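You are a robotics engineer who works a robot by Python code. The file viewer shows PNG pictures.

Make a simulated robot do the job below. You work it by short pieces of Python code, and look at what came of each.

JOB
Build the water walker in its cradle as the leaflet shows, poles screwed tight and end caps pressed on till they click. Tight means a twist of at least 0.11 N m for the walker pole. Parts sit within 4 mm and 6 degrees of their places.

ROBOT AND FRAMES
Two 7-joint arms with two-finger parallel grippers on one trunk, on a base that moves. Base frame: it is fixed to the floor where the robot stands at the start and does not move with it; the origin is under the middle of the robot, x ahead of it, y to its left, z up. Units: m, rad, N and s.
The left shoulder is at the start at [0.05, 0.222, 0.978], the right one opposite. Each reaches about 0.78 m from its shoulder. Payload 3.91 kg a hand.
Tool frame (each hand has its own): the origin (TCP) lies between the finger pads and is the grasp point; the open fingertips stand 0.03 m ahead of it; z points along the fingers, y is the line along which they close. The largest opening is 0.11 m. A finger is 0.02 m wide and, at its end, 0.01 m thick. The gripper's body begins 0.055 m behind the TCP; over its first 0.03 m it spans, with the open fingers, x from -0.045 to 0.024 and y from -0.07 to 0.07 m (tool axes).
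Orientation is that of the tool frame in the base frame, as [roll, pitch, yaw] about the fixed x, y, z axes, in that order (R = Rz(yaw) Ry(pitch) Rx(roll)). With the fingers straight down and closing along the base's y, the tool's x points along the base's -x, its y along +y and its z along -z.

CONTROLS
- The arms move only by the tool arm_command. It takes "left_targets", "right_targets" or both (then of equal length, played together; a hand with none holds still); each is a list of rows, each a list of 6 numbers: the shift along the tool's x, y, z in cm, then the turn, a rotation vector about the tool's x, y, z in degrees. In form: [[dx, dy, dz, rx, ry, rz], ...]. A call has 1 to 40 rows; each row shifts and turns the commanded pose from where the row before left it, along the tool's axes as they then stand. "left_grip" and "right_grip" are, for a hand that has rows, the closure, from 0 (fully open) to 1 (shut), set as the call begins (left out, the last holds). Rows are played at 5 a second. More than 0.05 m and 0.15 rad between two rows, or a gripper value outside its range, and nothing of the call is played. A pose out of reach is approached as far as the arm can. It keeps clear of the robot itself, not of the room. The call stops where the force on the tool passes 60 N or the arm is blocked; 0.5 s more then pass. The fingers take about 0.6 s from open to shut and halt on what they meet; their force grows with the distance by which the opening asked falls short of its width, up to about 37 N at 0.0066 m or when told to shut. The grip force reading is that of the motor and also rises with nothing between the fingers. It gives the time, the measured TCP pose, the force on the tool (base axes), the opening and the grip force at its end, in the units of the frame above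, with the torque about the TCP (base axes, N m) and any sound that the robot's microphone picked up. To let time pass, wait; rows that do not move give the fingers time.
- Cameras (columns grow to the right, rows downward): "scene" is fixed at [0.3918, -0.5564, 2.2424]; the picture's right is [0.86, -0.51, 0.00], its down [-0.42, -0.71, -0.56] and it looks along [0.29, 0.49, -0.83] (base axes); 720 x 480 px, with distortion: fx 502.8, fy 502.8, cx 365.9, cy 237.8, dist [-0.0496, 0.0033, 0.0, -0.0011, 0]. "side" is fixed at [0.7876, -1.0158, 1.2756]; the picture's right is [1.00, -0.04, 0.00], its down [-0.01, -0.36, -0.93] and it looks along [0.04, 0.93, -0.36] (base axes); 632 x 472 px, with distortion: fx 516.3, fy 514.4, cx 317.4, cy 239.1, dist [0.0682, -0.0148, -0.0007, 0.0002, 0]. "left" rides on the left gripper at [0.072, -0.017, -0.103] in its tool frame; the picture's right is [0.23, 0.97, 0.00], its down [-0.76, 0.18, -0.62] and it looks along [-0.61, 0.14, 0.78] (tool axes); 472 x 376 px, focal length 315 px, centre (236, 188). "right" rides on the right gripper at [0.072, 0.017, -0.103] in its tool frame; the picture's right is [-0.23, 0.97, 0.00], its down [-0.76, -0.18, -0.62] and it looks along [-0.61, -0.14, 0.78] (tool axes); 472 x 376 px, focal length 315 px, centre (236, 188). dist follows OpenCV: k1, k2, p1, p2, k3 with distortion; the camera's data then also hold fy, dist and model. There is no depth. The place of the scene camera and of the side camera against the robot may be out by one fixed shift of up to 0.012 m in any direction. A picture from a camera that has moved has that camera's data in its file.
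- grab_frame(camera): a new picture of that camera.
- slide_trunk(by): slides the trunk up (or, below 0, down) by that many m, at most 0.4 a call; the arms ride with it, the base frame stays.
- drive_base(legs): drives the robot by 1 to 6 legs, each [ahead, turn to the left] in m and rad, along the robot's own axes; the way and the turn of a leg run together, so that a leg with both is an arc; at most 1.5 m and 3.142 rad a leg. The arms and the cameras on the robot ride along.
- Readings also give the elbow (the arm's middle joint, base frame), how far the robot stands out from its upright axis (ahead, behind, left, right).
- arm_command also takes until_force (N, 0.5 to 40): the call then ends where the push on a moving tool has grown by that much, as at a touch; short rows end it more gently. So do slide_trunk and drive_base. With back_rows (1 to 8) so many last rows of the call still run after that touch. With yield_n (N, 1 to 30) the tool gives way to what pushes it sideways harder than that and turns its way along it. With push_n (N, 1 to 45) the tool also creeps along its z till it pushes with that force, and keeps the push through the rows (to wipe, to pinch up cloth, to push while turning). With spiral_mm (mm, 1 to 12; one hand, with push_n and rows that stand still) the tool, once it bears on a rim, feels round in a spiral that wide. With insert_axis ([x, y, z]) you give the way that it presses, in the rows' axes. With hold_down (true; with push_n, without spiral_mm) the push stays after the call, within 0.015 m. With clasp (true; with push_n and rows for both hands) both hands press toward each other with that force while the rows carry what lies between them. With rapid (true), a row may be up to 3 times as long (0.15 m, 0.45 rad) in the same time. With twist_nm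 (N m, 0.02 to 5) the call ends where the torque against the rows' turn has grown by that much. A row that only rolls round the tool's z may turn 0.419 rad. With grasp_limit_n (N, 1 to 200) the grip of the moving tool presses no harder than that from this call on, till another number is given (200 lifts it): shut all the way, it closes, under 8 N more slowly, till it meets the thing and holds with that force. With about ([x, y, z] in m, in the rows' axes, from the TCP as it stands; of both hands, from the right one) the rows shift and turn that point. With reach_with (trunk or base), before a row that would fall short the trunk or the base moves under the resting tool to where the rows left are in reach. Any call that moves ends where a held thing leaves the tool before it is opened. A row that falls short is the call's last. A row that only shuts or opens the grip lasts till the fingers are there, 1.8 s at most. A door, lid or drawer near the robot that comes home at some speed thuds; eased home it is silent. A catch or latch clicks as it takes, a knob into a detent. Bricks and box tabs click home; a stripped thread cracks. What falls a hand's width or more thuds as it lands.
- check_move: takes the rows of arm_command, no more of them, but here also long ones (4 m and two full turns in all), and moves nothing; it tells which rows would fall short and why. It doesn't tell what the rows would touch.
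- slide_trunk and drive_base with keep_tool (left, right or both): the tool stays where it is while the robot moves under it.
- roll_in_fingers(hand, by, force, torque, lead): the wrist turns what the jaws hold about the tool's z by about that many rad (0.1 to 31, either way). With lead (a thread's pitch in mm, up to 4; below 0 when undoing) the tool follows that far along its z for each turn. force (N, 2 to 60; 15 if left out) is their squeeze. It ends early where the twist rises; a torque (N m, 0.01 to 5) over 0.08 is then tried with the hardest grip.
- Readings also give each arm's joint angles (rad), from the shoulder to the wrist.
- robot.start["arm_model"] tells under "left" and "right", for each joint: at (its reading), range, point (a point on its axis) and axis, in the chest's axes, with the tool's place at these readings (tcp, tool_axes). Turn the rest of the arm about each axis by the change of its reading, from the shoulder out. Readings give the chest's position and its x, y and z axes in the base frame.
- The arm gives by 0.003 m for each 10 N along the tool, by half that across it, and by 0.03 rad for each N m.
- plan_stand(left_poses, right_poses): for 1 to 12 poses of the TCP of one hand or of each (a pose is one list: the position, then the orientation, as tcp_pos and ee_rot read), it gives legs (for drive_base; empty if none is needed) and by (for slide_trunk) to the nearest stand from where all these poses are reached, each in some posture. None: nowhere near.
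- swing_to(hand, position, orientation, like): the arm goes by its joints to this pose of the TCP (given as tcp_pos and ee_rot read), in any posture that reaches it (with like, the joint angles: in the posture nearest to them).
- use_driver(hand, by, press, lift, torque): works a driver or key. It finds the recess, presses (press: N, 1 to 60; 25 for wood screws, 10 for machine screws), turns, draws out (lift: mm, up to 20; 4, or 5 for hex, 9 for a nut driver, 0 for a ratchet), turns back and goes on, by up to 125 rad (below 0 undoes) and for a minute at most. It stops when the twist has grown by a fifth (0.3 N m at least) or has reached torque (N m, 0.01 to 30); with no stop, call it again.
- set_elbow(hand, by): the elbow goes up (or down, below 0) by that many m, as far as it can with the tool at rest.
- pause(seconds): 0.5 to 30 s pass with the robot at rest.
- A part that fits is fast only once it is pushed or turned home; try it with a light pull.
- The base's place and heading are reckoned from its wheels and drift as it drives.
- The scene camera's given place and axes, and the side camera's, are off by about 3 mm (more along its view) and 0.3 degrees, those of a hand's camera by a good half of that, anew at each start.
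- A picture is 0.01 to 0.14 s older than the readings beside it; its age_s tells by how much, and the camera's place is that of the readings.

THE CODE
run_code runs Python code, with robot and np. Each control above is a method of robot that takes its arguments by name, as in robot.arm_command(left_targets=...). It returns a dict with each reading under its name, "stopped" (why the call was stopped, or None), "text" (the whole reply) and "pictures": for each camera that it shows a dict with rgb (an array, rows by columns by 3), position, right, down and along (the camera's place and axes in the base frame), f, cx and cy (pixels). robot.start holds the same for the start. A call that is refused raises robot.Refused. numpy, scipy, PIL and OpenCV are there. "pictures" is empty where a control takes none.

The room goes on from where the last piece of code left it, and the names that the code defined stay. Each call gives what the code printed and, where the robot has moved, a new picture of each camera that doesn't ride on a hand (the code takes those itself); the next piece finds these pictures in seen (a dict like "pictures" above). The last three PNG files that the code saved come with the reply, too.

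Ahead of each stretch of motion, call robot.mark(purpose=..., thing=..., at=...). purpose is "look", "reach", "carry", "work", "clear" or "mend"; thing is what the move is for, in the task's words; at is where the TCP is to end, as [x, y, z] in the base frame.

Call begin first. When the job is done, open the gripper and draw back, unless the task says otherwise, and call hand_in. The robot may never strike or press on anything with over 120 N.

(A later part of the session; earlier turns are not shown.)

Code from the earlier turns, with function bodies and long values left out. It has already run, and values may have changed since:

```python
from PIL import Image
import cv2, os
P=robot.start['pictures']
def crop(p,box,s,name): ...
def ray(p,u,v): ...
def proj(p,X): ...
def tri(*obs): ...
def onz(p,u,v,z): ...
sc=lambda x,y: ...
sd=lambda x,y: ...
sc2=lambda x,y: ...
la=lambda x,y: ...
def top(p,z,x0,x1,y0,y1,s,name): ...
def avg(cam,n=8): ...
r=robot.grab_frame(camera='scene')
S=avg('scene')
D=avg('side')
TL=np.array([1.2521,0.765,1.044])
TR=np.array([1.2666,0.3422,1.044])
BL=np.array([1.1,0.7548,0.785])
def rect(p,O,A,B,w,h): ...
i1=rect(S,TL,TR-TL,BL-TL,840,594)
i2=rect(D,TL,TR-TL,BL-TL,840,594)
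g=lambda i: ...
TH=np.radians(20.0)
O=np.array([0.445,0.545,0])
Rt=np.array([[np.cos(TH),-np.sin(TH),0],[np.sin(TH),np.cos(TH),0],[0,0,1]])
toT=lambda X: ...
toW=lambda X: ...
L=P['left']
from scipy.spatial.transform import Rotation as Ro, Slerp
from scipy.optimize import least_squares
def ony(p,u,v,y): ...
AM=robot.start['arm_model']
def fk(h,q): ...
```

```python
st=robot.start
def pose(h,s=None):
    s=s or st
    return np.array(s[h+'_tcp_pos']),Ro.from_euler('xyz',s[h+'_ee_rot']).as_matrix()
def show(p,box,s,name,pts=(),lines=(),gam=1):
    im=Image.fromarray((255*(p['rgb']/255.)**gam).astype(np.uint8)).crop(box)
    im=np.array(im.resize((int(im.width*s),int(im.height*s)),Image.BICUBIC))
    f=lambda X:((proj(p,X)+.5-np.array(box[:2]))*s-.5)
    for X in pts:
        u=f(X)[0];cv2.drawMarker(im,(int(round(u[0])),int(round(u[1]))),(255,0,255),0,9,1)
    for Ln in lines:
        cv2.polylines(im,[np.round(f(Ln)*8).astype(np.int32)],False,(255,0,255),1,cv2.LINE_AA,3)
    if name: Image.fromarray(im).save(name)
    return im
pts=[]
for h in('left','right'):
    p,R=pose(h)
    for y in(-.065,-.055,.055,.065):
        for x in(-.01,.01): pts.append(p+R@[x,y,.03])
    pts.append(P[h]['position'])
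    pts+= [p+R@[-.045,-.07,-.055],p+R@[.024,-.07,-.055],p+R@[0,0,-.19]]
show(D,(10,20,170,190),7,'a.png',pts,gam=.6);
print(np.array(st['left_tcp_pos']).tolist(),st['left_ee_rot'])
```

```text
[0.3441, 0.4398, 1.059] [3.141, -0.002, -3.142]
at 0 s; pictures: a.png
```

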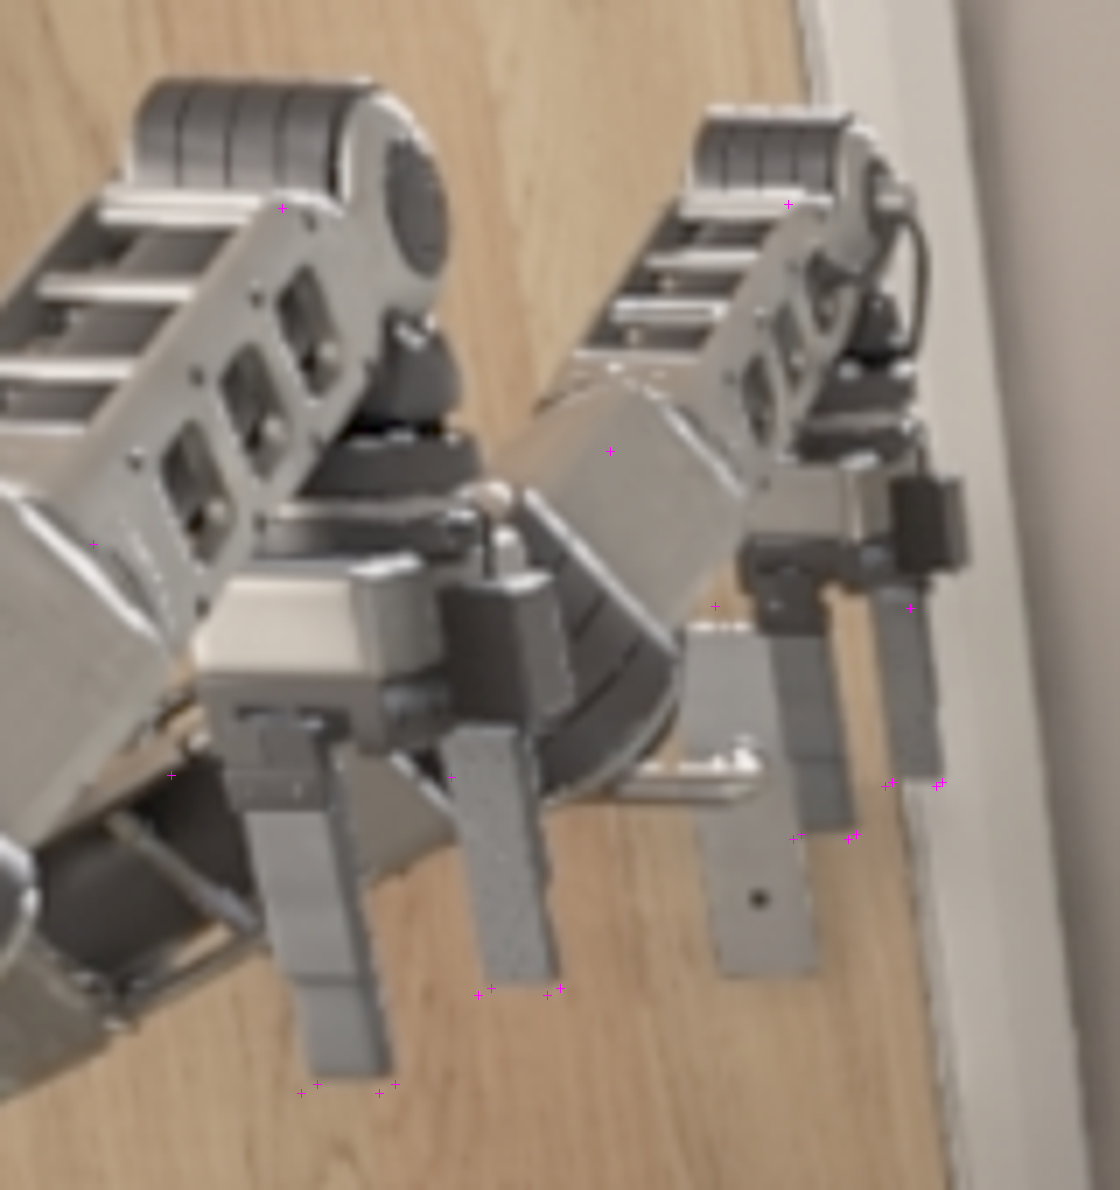

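```python
OFF=np.array([0,-0.010,0])
def upd(r,v=True):
    global st
    st=dict(st);st.update({k:x for k,x in r.items() if k!='pictures'})
    if v: print(r['text'])
    return r
robot.mark(purpose='reach',thing='walker poles',at=[1.064,0.089,1.03])
r=upd(robot.slide_trunk(by=0.25))
```

```text
t: 3.5
left_tcp_pos: [0.345, 0.4392, 1.3075]
left_ee_rot: [3.141, -0.002, 3.14]
left_contact_force: [0.1, -0.7, -0.5]
left_moment: [0.0, -0.04, 0.01]
left_grip_width: 0.1098
left_grasp_force: 0.1
left_joint angles: [2.035, -0.192, 1.21, 1.508, 1.096, 2.007, 1.632]
left_elbow: [0.3119, 0.1852, 1.3671]
right_tcp_pos: [0.3404, 0.0304, 1.3122]
right_ee_rot: [3.141, -0.001, 3.141]
right_contact_force: [0.3, -0.2, -0.8]
right_moment: [0.03, 0.01, 0.02]
right_grip_width: 0.1102
right_grasp_force: 0.1
right_joint angles: [2.049, 0.073, -1.197, 1.41, -1.119, 2.009, -1.611]
right_elbow: [0.3112, -0.2243, 1.3736]
trunk travel left (down, up): [-0.47, 0.012]
robot x, y, heading: [0.0033, 0.0032, 0.0]
stands out: [0.392, 0.293, 0.51, 0.293]
chest position: [0.0006, 0.0, 1.2278]
chest axes: [[1.0, 0.0, 0.0], [0.0, 1.0, 0.0], [0.0, 0.0, 1.0]]
at 4 s; pictures: scene, side
```

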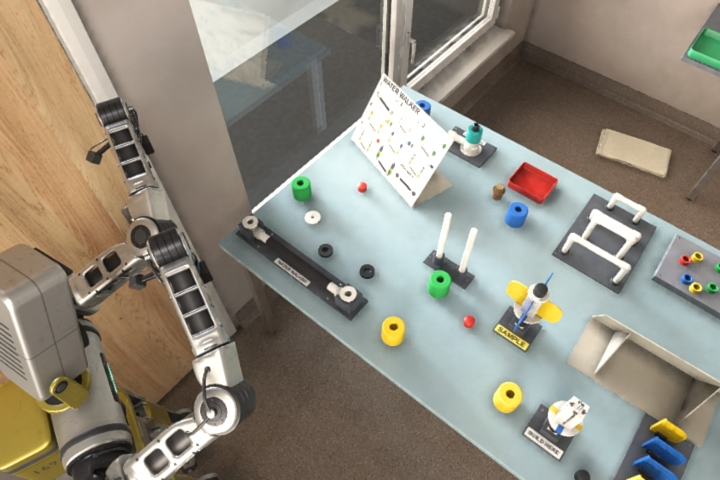

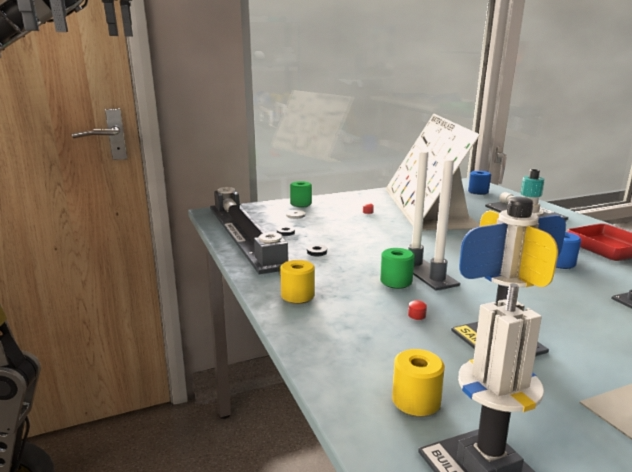

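```python
D2=avg('side',4);S2=avg('scene',4)
for y in(0.08,0.17):print(ony(D2,40,370,y),ony(D2,0,308,y))
show(D2,(0,250,160,472),4,'a.png',gam=.5);show(S2,(0,300,220,480),4,'b.png',gam=.6)
def leg(p,l):
    x,y,h=p;d,t=l
    if abs(t)<1e-6:return np.array([x+d*np.cos(h),y+d*np.sin(h),h])
    return np.array([x+d/t*(np.sin(h+t)-np.sin(h)),y-d/t*(np.cos(h+t)-np.cos(h)),h+t])
def standW(u,v,hd):
    X=toW([u,v,0]);return np.array([X[0],X[1],TH+np.radians(hd)])
def standT(p=None):
    p=st['robot x, y, heading'] if p is None else p
    X=toT([p[0],p[1],0]);return np.array([X[0],X[1],np.degrees(p[2]-TH)])
def biarc(p,g,d0=.3):
    f=lambda a:leg(leg(p,(a[0],a[1])),(a[0],a[2]))-g
    a=least_squares(f,[d0,-.1,.1]).x;return [[a[0],a[1]],[a[0],a[2]]]
lg=biarc(st['robot x, y, heading'],standW(-.17,-.64,-3));print(lg)
im=[show(avg(h,2),(0,0,472,376),1.5,None) for h in('left','right')];Image.fromarray(np.hstack(im)).save('c.png')
```

```text
[0.1643 0.08   0.5254] [0.1079 0.08   0.6959]
[0.1132 0.17   0.4637] [0.0521 0.17   0.6483]
[[np.float64(0.2644626064899241), np.float64(-0.6087538054839267)], [np.float64(0.2644626064899241), np.float64(0.9054597783229626)]]
at 4 s; pictures: a.png, b.png, c.png
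```

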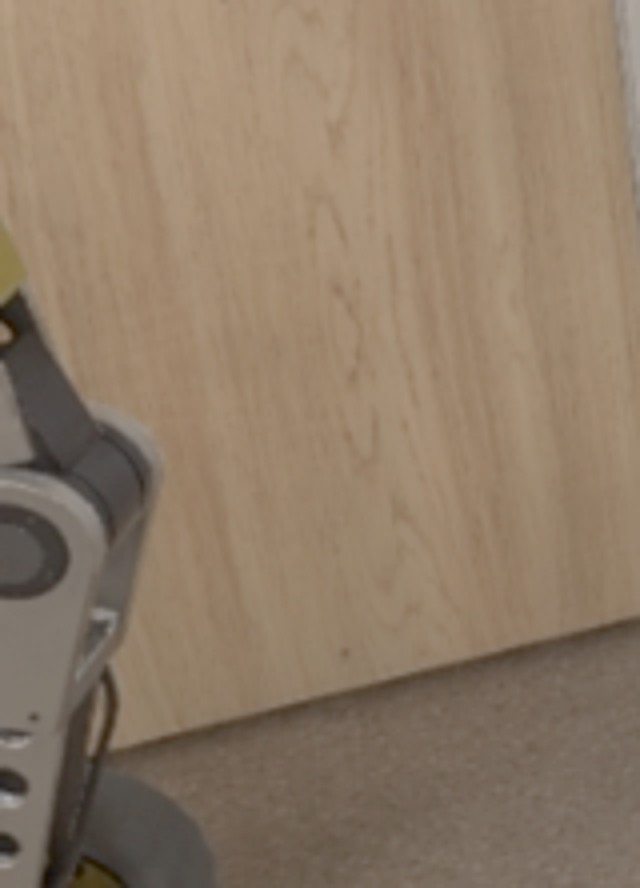

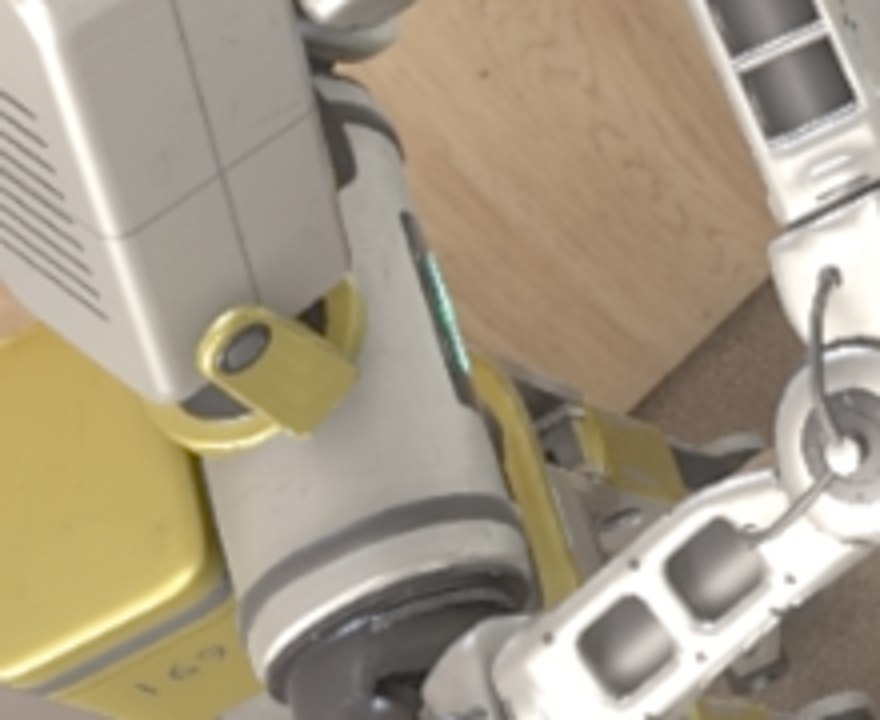

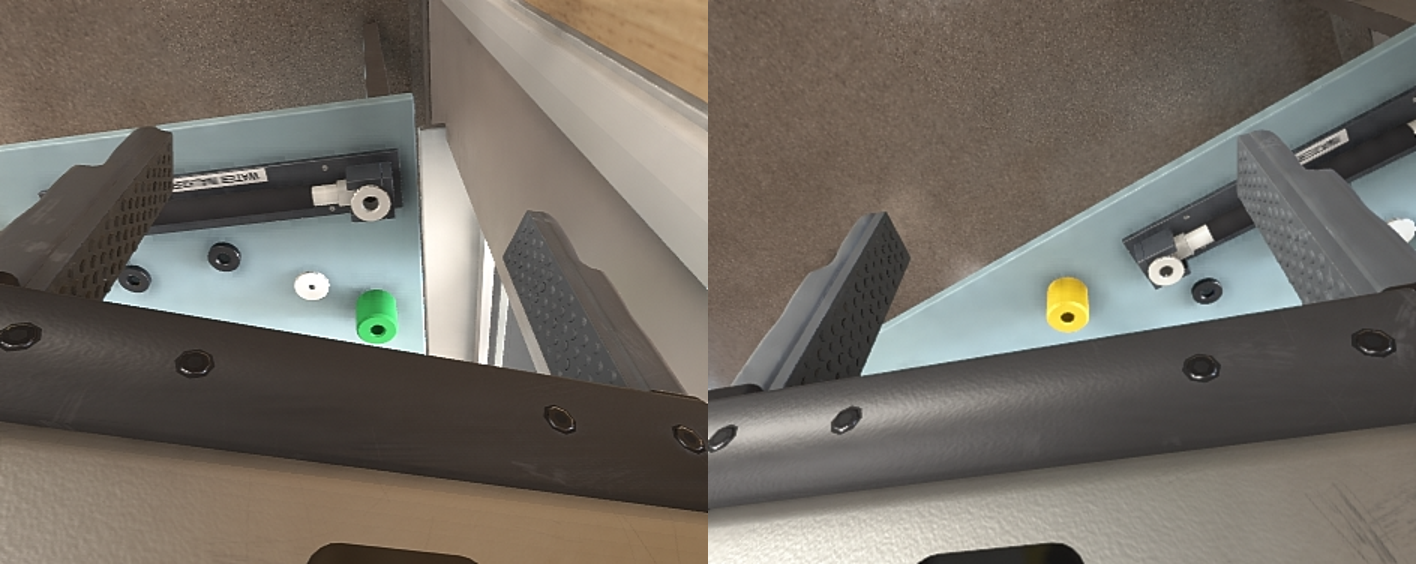

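```python
H0={h:avg(h,3) for h in('left','right')}
robot.mark(purpose='reach',thing='walker poles',at=[1.064,0.089,1.03])
r=upd(robot.drive_base(legs=[[float(a),float(b)] for a,b in lg]));print(standT())
def hands(name='h.png',s=2,n=3,which=('left','right'),gam=1):
    H={h:avg(h,n) for h in which}
    Image.fromarray(np.hstack([show(H[h],(0,0,472,270),s,None,gam=gam) for h in which])).save(name);return H
H1=hands()
```

```text
t: 8.2
left_tcp_pos: [0.7003, 0.404, 1.3082]
left_ee_rot: [3.141, 0.001, -2.83]
left_contact_force: [-0.9, -0.4, -0.2]
left_moment: [0.01, -0.02, 0.0]
left_grip_width: 0.1098
left_grasp_force: 0.2
left_joint angles: [2.035, -0.19, 1.206, 1.506, 1.096, 2.011, 1.632]
left_elbow: [0.7455, 0.1501, 1.366]
right_tcp_pos: [0.8206, 0.0135, 1.3122]
right_ee_rot: [3.141, 0.001, -2.83]
right_contact_force: [-0.5, -0.1, 0.1]
right_moment: [-0.02, -0.02, 0.01]
right_grip_width: 0.1102
right_grasp_force: 0.1
right_joint angles: [2.049, 0.072, -1.196, 1.407, -1.121, 2.011, -1.611]
right_elbow: [0.8702, -0.24, 1.3718]
trunk travel left (down, up): [-0.47, 0.012]
robot x, y, heading: [0.5082, -0.1219, 0.312]
stands out: [0.392, 0.293, 0.509, 0.293]
chest position: [0.5051, -0.1203, 1.228]
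chest axes: [[0.9518, 0.3067, -0.0002], [-0.3067, 0.9518, -0.0002], [0.0001, 0.0002, 1.0]]
[-0.1687 -0.6483 -2.1237]
at 8 s; pictures: scene, side, h.png
```

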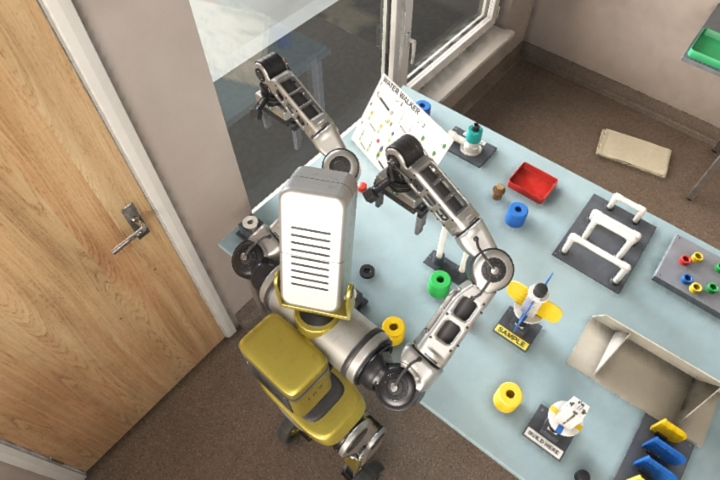

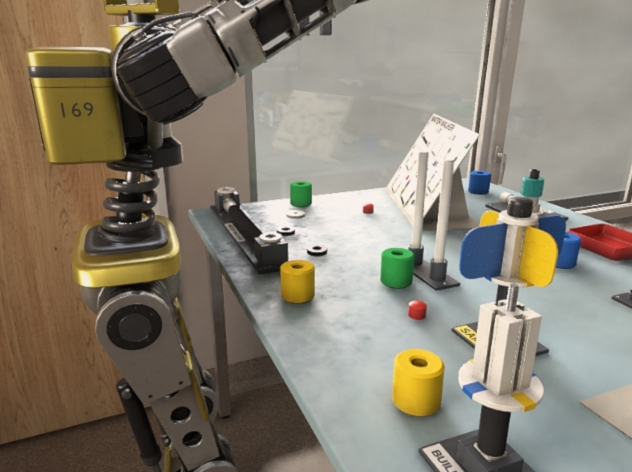

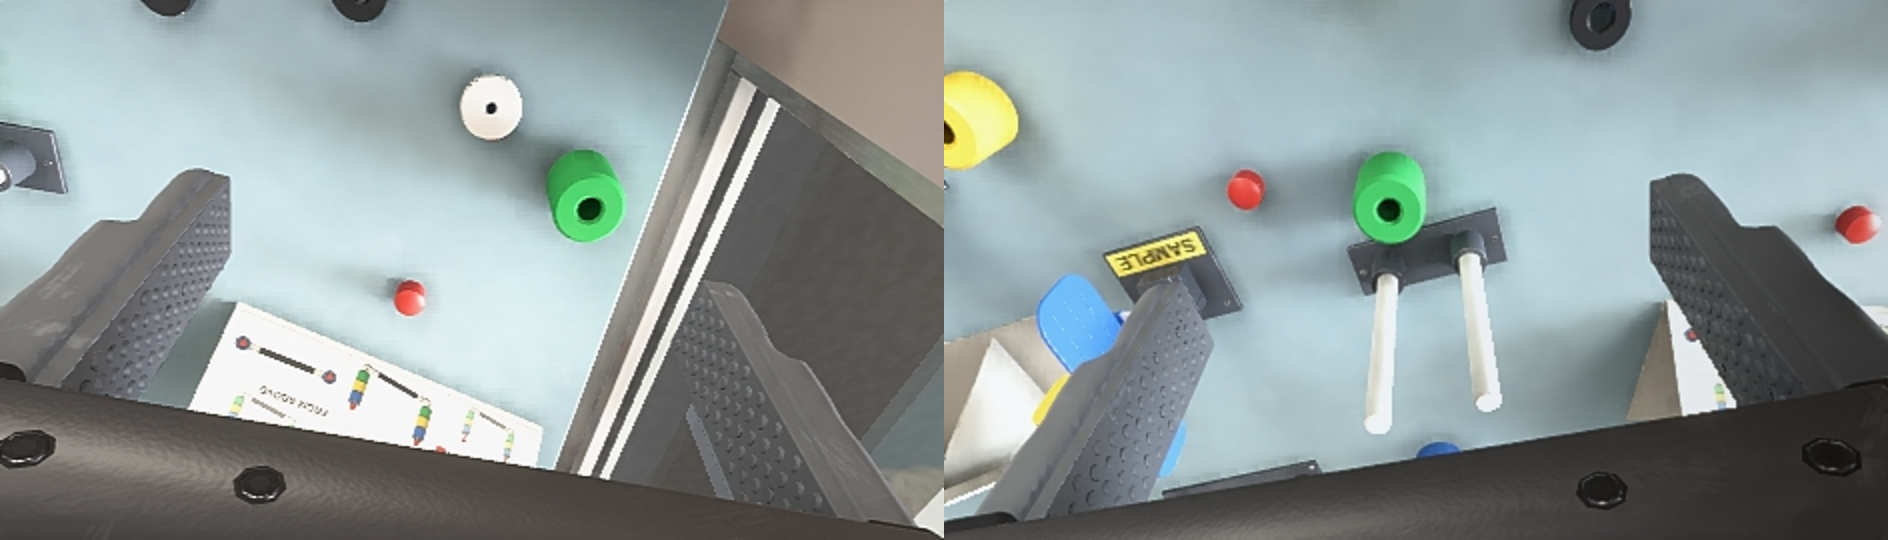

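```python
L=H1['left'];Rr=H1['right']
im=show(L,(90,140,280,245),6,None,gam=1.6);Image.fromarray(im).rotate(202,expand=True).save('a.png')
hl=lambda x,y,H=None:((H or H1)['left'],(x+.5)/2-.5,(y+.5)/2-.5)
hr=lambda x,y,H=None:((H or H1)['right'],(x-944+.5)/2-.5,(y+.5)/2-.5)
FX=dict(sockL=[0.5705,0.5268,0.851],sockR=[0.7224,0.1107,0.852],g1=[0.7979,0.5969,0.849],g2=[1.,0.0074,0.848],y1=[0.7847,-0.0543,0.848],y2=[0.9578,-0.3939,0.847],white=[0.7806,0.4785,0.789],k1=[0.7535,0.3308,0.79],k2=[0.8342,0.1846,0.79],cap1=[1.006,0.5084,0.79],cap2=[1.0151,-0.1409,0.79],p1=[1.0645,0.0986,1.047],p2=[1.0956,0.0138,1.047],b1=[1.4198,0.7231,0.848],b2=[1.4012,0.0985,0.848])
FX={k:np.array(v) for k,v in FX.items()}
for n,o in [('g1',hl(589,208)),('white',hl(491,107)),('cap1',hl(409,297)),('cap1',hr(1857,224)),('cap2',hr(1246,189)),('g2',hr(1389,209)),('k2',hr(1602,18)),('p1',hr(1489,401)),('p2',hr(1378,424))]:
    X=onz(*o,FX[n][2]);print(n,X,X-FX[n])
print(tri(hl(409,297),hr(1857,224)))
show(Rr,(190,60,300,230),6,'b.png',gam=1.5);show(D,(370,140,480,300),6,'c.png');
h0=lambda h,x,y:(H0[h],((x-(708 if h=='right' else 0))+.5)/1.5-.5,(y+.5)/1.5-.5)
for n,o in [('sockL',h0('left',371,203)),('g1',h0('left',377,329)),('white',h0('left',311.5,286.5)),('k1',h0('left',224,257)),('sockR',h0('right',1166,271)),('y1',h0('right',1067,317)),('k2',h0('right',1208,292))]:
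    X=onz(*o,FX[n][2]);print('0',n,X,X-FX[n])
```

```text
g1 [0.7885 0.5859 0.849 ] [-0.0094 -0.011   0.    ]
white [0.7722 0.4685 0.789 ] [-0.0084 -0.01    0.    ]
cap1 [0.9968 0.4977 0.79  ] [-0.0092 -0.0107  0.    ]
cap1 [0.9982 0.5023 0.79  ] [-0.0078 -0.0061  0.    ]
cap2 [ 1.0121 -0.144   0.79  ] [-0.003  -0.0031  0.    ]
g2 [0.9962 0.004  0.848 ] [-0.0038 -0.0034  0.    ]
k2 [0.8306 0.1795 0.79  ] [-0.0036 -0.0051  0.    ]
p1 [1.0586 0.0912 1.047 ] [-0.0059 -0.0074  0.    ]
p2 [1.0897 0.0067 1.047 ] [-0.0059 -0.0071  0.    ]
(array([0.9946, 0.4968, 0.796 ]), [0.0011, 0.0011])
0 sockL [0.57   0.5158 0.851 ] [-0.0005 -0.011   0.    ]
0 g1 [0.7967 0.5841 0.849 ] [-0.0012 -0.0128  0.    ]
0 white [0.7807 0.4672 0.789 ] [ 0.0001 -0.0113  0.    ]
0 k1 [0.7512 0.319  0.79  ] [-0.0023 -0.0118  0.    ]
0 sockR [0.7181 0.0995 0.852 ] [-0.0043 -0.0112  0.    ]
0 y1 [ 0.7791 -0.0661  0.848 ] [-0.0056 -0.0118  0.    ]
0 k2 [0.8296 0.1714 0.79  ] [-0.0046 -0.0132  0.    ]
at 8 s; pictures: a.png, b.png, c.png
```

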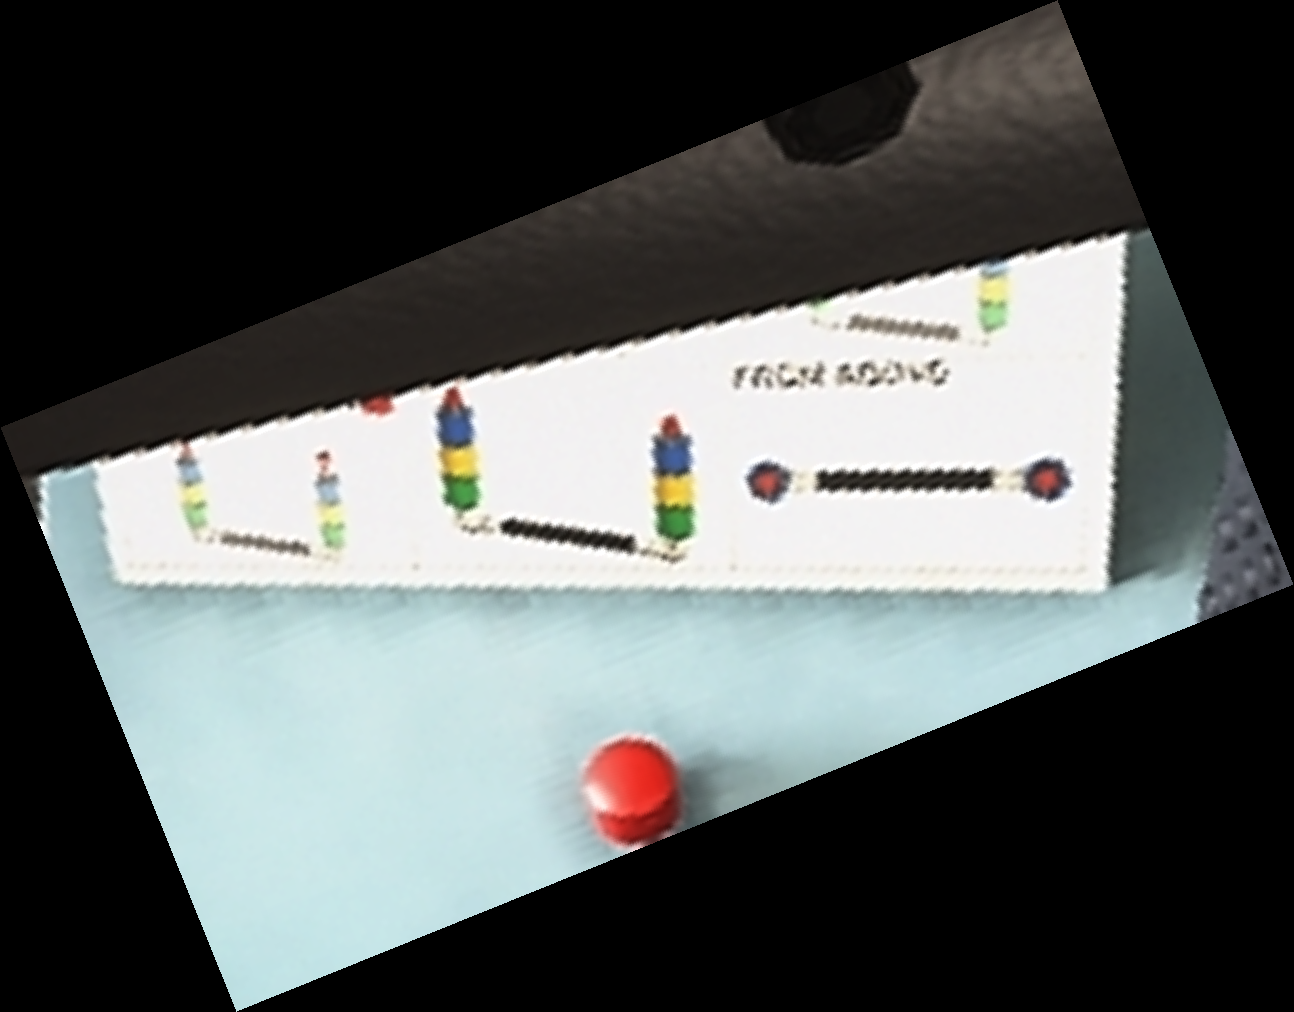

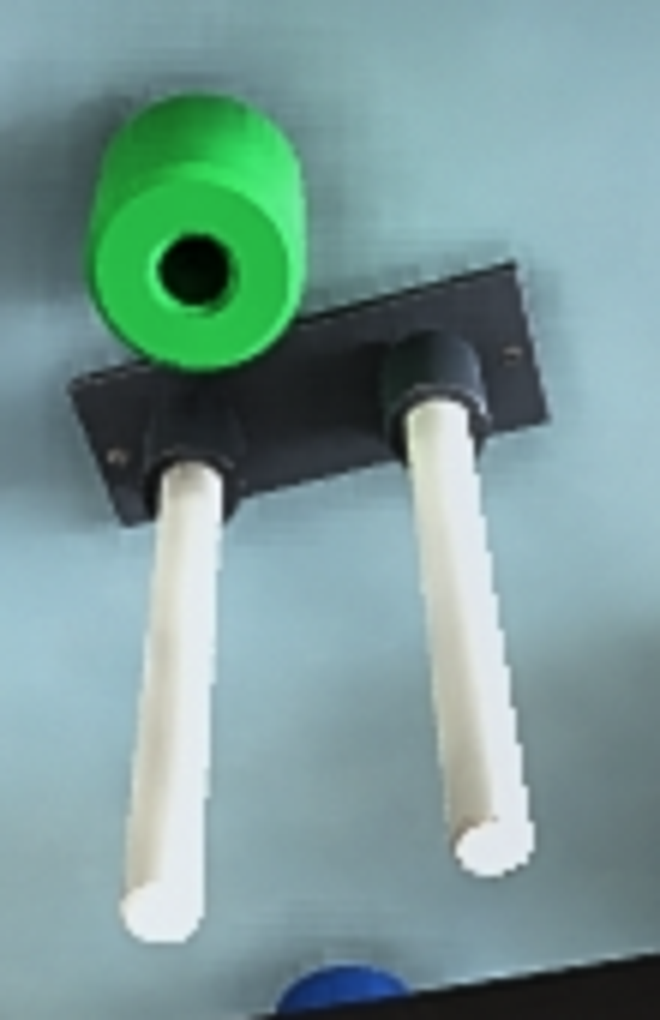

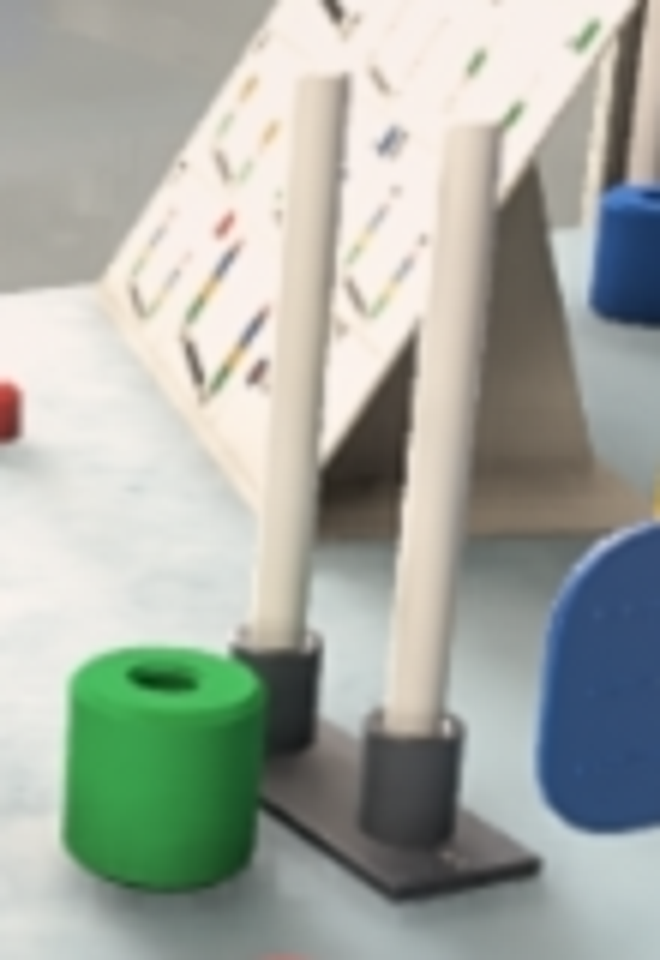

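```python
ims=[]
for h,boxes in(('left',[(85,75,135,135),(325,130,375,190)]),('right',[(95,130,145,190),(340,77,390,137)])):
    p,R=pose(h);w=st[h+'_grip_width']/2
    print(h,R.T@(H1[h]['position']-p),R.T@H1[h]['right'],R.T@H1[h]['down'],R.T@H1[h]['along'])
    pts=[p+R@[x,y,.03] for y in(-w,w) for x in(-.01,.01)]
    ims.append(np.hstack([show(H1[h],b,10,None,pts,gam=.7) for b in boxes]))
Image.fromarray(np.vstack(ims)).save('a.png')
```

```text
left [ 0.0744 -0.0161 -0.1039] [0.2259 0.9742 0.0008] [-0.7627  0.1774 -0.622 ] [-0.6061  0.14    0.7829]
right [ 0.0732  0.0182 -0.1034] [-0.2274  0.9738 -0.0013] [-0.7609 -0.1786 -0.6238] [-0.6078 -0.1408  0.7815]
at 8 s; pictures: a.png
```

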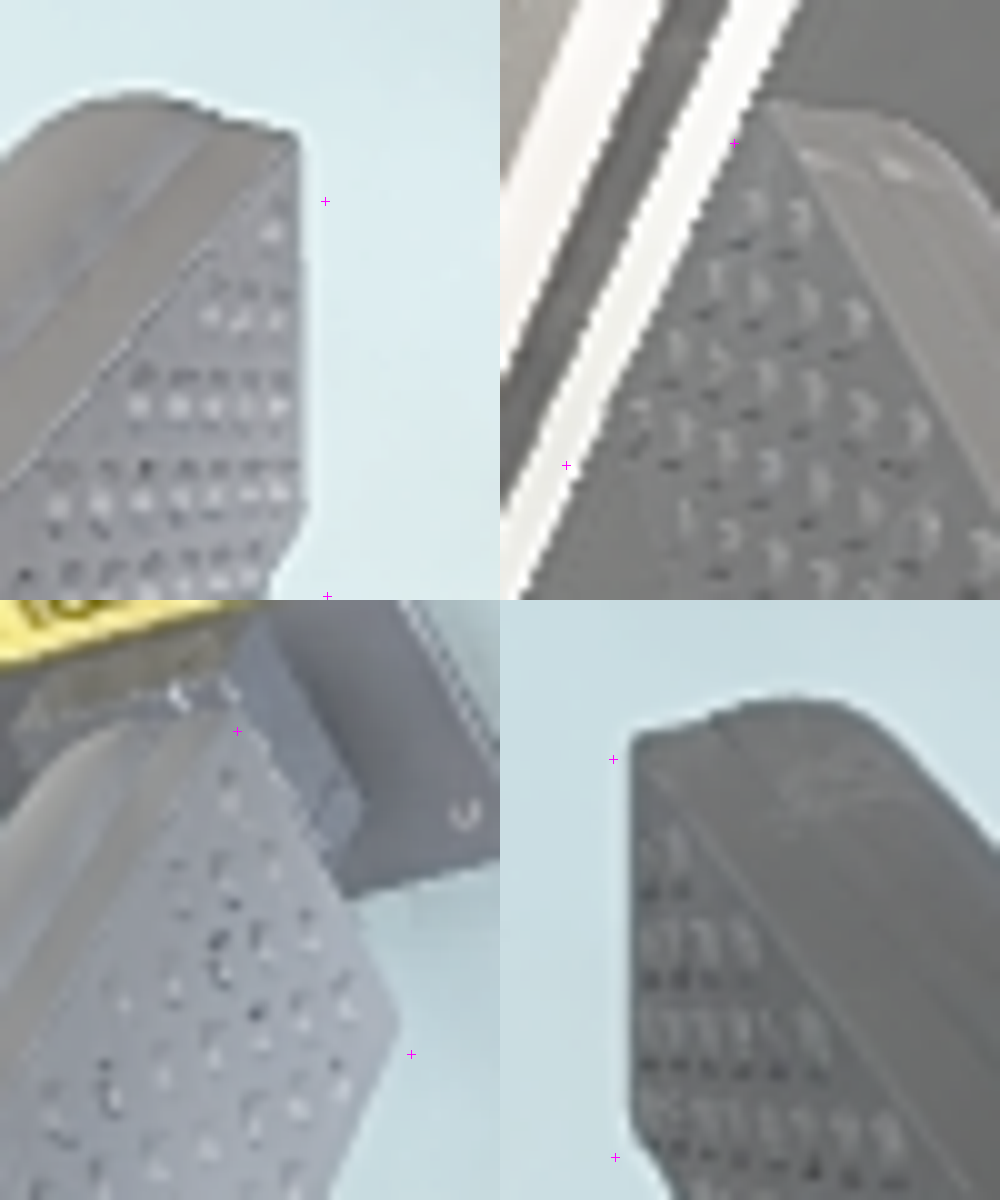

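```python
r=upd(robot.pause(seconds=0.5))
H1=hands()
for h in('left','right'):
    p,R=pose(h);print(h,R.T@(H1[h]['position']-p),R.T@H1[h]['right'],R.T@H1[h]['down'],R.T@H1[h]['along'])
    p,R=pose(h,robot.start);print(h,R.T@(P[h]['position']-p),R.T@P[h]['right'],R.T@P[h]['down'],R.T@P[h]['along'])
ims=[]
for h,boxes in(('left',[(85,75,135,135),(325,130,375,190)]),('right',[(95,130,145,190),(340,77,390,137)])):
    p,R=pose(h,robot.start);w=st[h+'_grip_width']/2
    pts=[p+R@[x,y,.03] for y in(-w,w) for x in(-.01,.01)]
    ims.append(np.hstack([show(P[h],b,10,None,pts,gam=.7) for b in boxes]))
Image.fromarray(np.vstack(ims)).save('a.png')
```

```text
t: 8.7
left_tcp_pos: [0.7003, 0.4039, 1.3082]
left_ee_rot: [3.141, 0.001, -2.83]
left_contact_force: [0.4, -0.4, -0.8]
left_mean force: [-0.27, 0.11, 0.13]
left_moment: [0.02, 0.0, 0.01]
left_grip_width: 0.1098
left_grasp_force: 0.1
left_joint angles: [2.035, -0.19, 1.206, 1.506, 1.096, 2.011, 1.632]
left_elbow: [0.7455, 0.1501, 1.366]
right_tcp_pos: [0.8208, 0.0134, 1.3122]
right_ee_rot: [3.141, 0.001, -2.83]
right_contact_force: [0.0, 0.1, 0.2]
right_mean force: [0.32, 0.26, -0.3]
right_moment: [0.0, 0.02, 0.0]
right_grip_width: 0.1102
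right_grasp_force: 0.1
right_joint angles: [2.049, 0.072, -1.196, 1.407, -1.121, 2.011, -1.611]
right_elbow: [0.8702, -0.24, 1.3718]
trunk travel left (down, up): [-0.47, 0.012]
robot x, y, heading: [0.5084, -0.1219, 0.312]
stands out: [0.391, 0.293, 0.509, 0.293]
chest position: [0.5052, -0.1205, 1.228]
chest axes: [[0.9517, 0.3069, 0.0], [-0.3069, 0.9517, 0.0], [0.0, 0.0, 1.0]]
left [ 0.0745 -0.0162 -0.104 ] [0.226  0.9741 0.0006] [-0.7627  0.1774 -0.622 ] [-0.6061  0.1402  0.7829]
left [ 0.0715 -0.016  -0.104 ] [0.227  0.9739 0.0011] [-0.762   0.1783 -0.6226] [-0.6065  0.1405  0.7825]
right [ 0.0732  0.0182 -0.1034] [-0.2273  0.9738 -0.0014] [-0.761  -0.1785 -0.6236] [-0.6076 -0.1406  0.7816]
right [ 0.0733  0.0165 -0.1032] [-0.2288  0.9734  0.0001] [-0.7604 -0.1786 -0.6244] [-0.6079 -0.1429  0.7811]
at 9 s; pictures: scene, side, h.png, a.png
```

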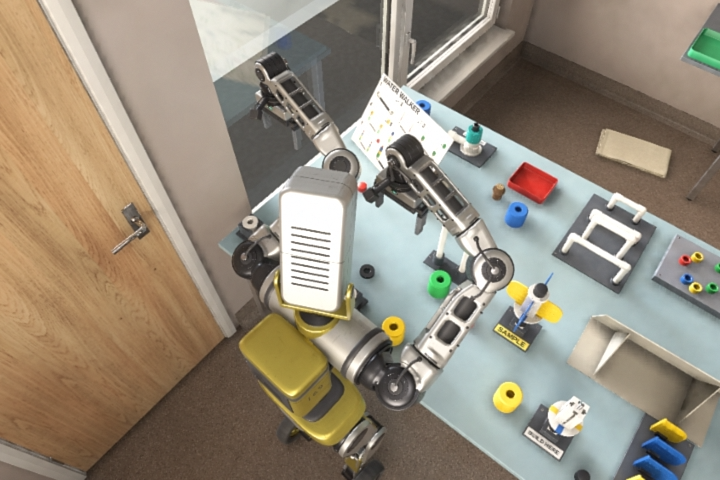

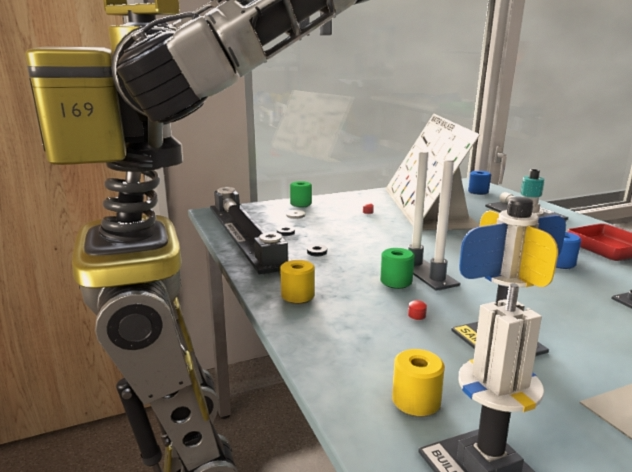

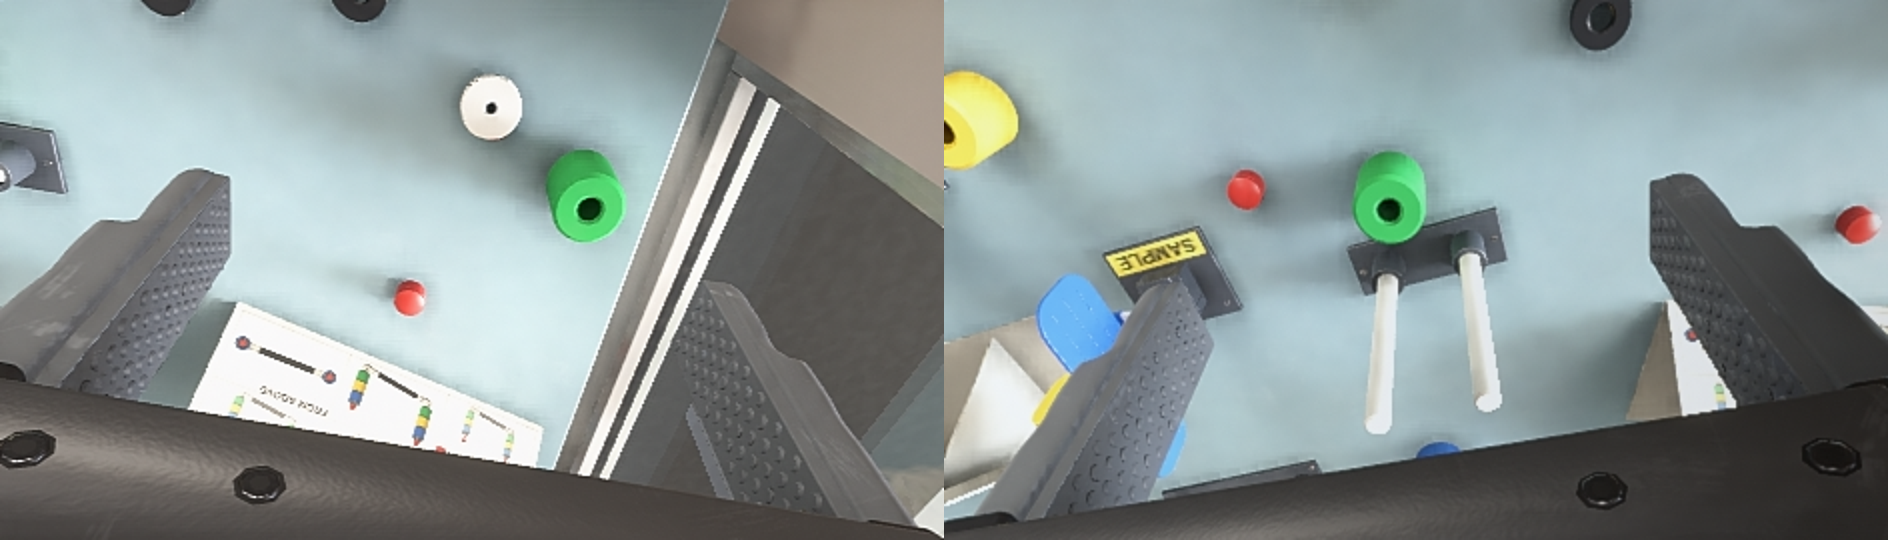

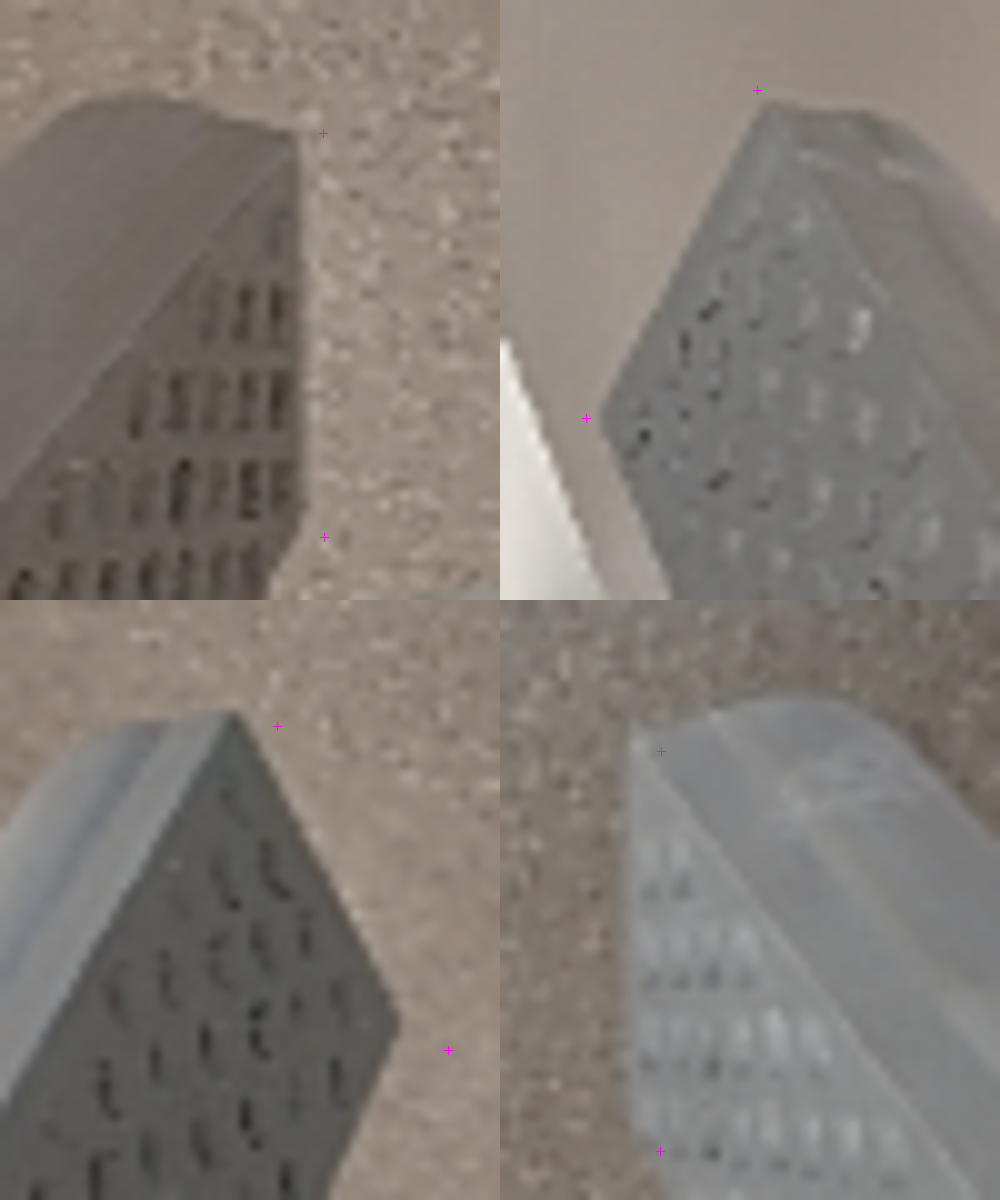

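```python
obs={'left':[(85+29.8,75+13.7),(85+30.3,75+52.5),(325+26.7,130+10.3),(325+10.2,130+42.0)],
     'right':[(95+23.4,130+10.9),(95+40.2,130+42.8),(340+13.0,77+13.5),(340+13.1,77+53.0)]}
CAM={}
for h in obs:
    Ms=[];cs=[]
    for s_,pp in((robot.start,P[h]),(st,H1[h])):
        p,R=pose(h,s_);Ms.append(R.T@np.stack([pp['right'],pp['down'],pp['along']],1));cs.append(R.T@(pp['position']-p))
    M=Ro.from_matrix(np.mean(Ms,0)).as_matrix()
    X=np.array([[.01,-.055,.03],[-.01,-.055,.03],[.01,.055,.03],[-.01,.055,.03]]);uv=np.array(obs[h])-.45
    c0=np.array([.072,-.017 if h=='left' else .017,-.103])
    def f(a):
        M2=Ro.from_rotvec(a[3:]).as_matrix()@M
        c=dict(position=c0+a[:3],right=M2[:,0],down=M2[:,1],along=M2[:,2],f=314.8,cx=235.5,cy=187.5)
        return np.r_[(proj(c,X)-uv).ravel()/.5,a[:3]/.0015,a[3:]/.002]
    s=least_squares(f,np.zeros(6),diff_step=1e-3,x_scale=.001);print(h,s.x,s.fun[:8]*.5)
    CAM[h]=dict(c=c0+s.x[:3],M=Ro.from_rotvec(s.x[3:]).as_matrix()@M,cn=c0,Mn=M)
def fkW(h,q=None):
    p,R,pts=fk(h,st[h+'_joint angles'] if q is None else q);C=np.array(st['chest axes']).T;c=np.array(st['chest position'])
    return c+C@p,C@R,c+pts@C.T
def snap(h,n=3):
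    p=avg(h,n);t,R=pose(h);M=R@CAM[h]['M']
    p['raw']={k:p[k] for k in('position','right','down','along')}
    p.update(position=t+R@CAM[h]['c'],right=M[:,0],down=M[:,1],along=M[:,2],cx=235.5,cy=187.5,tcp=t,R=R);return p
def hands(name='h.png',s=2,n=3,which=('left','right'),gam=1):
    H={h:snap(h,n) for h in which}
    Image.fromarray(np.hstack([show(H[h],(0,0,472,270),s,None,gam=gam) for h in which])).save(name);return H
def ori(yaw,tilt=90):
    # yaw in table frame (deg): heading of the fingers; tilt below horizontal; camera side toward robot/underneath
    R0=np.array([[-1,0,0],[0,1,0],[0,0,-1.]])
    return Ro.from_euler('z',TH+np.radians(yaw)).as_matrix()@Ro.from_euler('y',-np.radians(90-tilt)).as_matrix()@R0
KR=0.30
def dense(start,wps,blend=0.06):
    Ps=[np.array(start[0],float)]+[np.array(w[0],float) for w in wps];Rs=[start[1]]
    for w in wps: Rs.append(w[1] if len(w)>1 and w[1] is not None else Rs[-1])
    bl=[0]+[w[2] if len(w)>2 else blend for w in wps]
    Q=Ro.from_matrix(np.array(Rs)).as_quat()
    for i in range(1,len(Q)):
        if Q[i]@Q[i-1]<0:Q[i]*=-1
    V=np.hstack([np.array(Ps),Q*2*KR]);out=[V[0]]
    for i in range(1,len(V)-1):
        a=V[i-1]-V[i];b=V[i+1]-V[i];la,lb=np.linalg.norm(a),np.linalg.norm(b)
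        A=V[i]+a*min(bl[i]/max(la,1e-9),.5);B=V[i]+b*min(bl[i]/max(lb,1e-9),.5)
        for t in np.linspace(0,1,12):out.append((1-t)**2*A+2*t*(1-t)*V[i]+t*t*B)
    out.append(V[-1]);out=np.array(out)
    return out,np.r_[0,np.cumsum(np.linalg.norm(np.diff(out,axis=0),axis=1))]
def prof(n):
    t=(np.arange(n)+.5);ra=min(3.,n/2);w=np.minimum(1,np.minimum(t,n-t)/ra);return np.cumsum(w)/w.sum()
def nrows(L,step):
    n=1
    while np.diff(np.r_[0,prof(n)]).max()*L>step or (n<4 and L>0.004*n):n+=1
    return n
def sample(dn,n):
    V,s=dn;ss=prof(n)*s[-1];W=np.stack([np.interp(ss,s,V[:,k]) for k in range(7)],1)
    return [(w[:3],Ro.from_quat(w[3:]).as_matrix()) for w in W]
def torows(start,ps):
    rows=[];p,R=start
    for p2,R2 in ps:
        rows.append([float(x) for x in np.r_[R.T@(p2-p)*100,np.degrees(Ro.from_matrix(R.T@R2).as_rotvec())]]);p,R=p2,R2
    return rows
def plan(left=None,right=None,step=0.04,n=None):
    W={h:w for h,w in(('left',left),('right',right)) if w is not None}
    dn={h:dense(pose(h),w) for h,w in W.items()}
    n=n or max(nrows(d[1][-1],step) for d in dn.values())
    return {h+'_targets':torows(pose(h),sample(dn[h],n)) for h in W}
def brief(r,hs=('left','right')):
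    print('t',r['t'],'stopped:',r['stopped'],'chest z',r['chest position'][2])
    known=('t:','left_','right_','trunk','robot x','stands','chest')
    for l in r['text'].split('\n'):
        if not l.startswith(known):print('  >>',l)
    for h in hs:
        p,R=pose(h);print(' ',h,p,'T',toT(p),'z',R[:,2],'F',r[h+'_contact_force'],r.get(h+'_mean force',''),'M',r[h+'_moment'],'w',r[h+'_grip_width'],r[h+'_grasp_force'],'\n    q',r[h+'_joint angles'],'elbT',toT(r[h+'_elbow']))
def chk(left=None,right=None,**k):
    a=plan(left,right,**k);print(len(list(a.values())[0]),robot.check_move(**a)['text'])
def go(left=None,right=None,step=0.04,n=None,hold=0,**k):
    a=plan(left,right,step,n)
    for x in a:a[x]+=[[0.]*6]*hold
    r=upd(robot.arm_command(**a,**k),False);brief(r,[x.split('_')[0] for x in a]);return r
def still(hs,n=1,**k):
    if isinstance(hs,str):hs=[hs]
    r=upd(robot.arm_command(**{h+'_targets':[[0.]*6]*n for h in hs},**k),False);brief(r,hs);return r
def mark(p,t,at):robot.mark(purpose=p,thing=t,at=[float(x) for x in at])
G=lambda w:float(1-w/0.11)
Z=np.array([0,0,1.])
H1=hands()
for h in('left','right'):print(fkW(h)[0]-pose(h)[0])
for n,o in [('g1',hl(589,208)),('white',hl(491,107)),('cap1',hl(409,297)),('cap1',hr(1857,224)),('cap2',hr(1246,189)),('g2',hr(1389,209)),('k2',hr(1602,18)),('p1',hr(1489,401)),('p2',hr(1378,424))]:
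    X=onz(*o,FX[n][2]);print(n,X,X-FX[n])
p2=onz(*hr(1378,424),1.047);p1=onz(*hr(1489,401),1.047)
chk(right=[(p2+.13*Z,ori(0)),(p2-.015*Z,ori(0)),(p2+.07*Z,ori(0))])
```

```text
left [-0.0011  0.0011  0.0009  0.0005 -0.0007 -0.0009] [ 0.3075 -0.8179  0.0422  1.2914  0.2986 -0.9044 -0.6924  0.561 ]
right [-0.0001  0.0005  0.0004  0.0003 -0.0002 -0.0011] [-0.1886 -0.3055  0.4953  0.5927 -0.085  -0.5533 -0.1433  0.3496]
[-0.0022 -0.0004 -0.0005]
[-0.0014 -0.0003  0.0001]
g1 [0.792  0.5879 0.849 ] [-0.0059 -0.009   0.    ]
white [0.776  0.4707 0.789 ] [-0.0046 -0.0078  0.    ]
cap1 [1.0003 0.5005 0.79  ] [-0.0057 -0.0079  0.    ]
cap1 [1.0004 0.5022 0.79  ] [-0.0056 -0.0062  0.    ]
cap2 [ 1.0149 -0.1438  0.79  ] [-0.0002 -0.0029  0.    ]
g2 [0.9988 0.0042 0.848 ] [-0.0012 -0.0032  0.    ]
k2 [0.833  0.1794 0.79  ] [-0.0012 -0.0052  0.    ]
p1 [1.0607 0.0914 1.047 ] [-0.0038 -0.0072  0.    ]
p2 [1.092 0.007 1.047] [-0.0036 -0.0068  0.    ]
15 every row is in reach
at 9 s; pictures: scene, side, h.png
```

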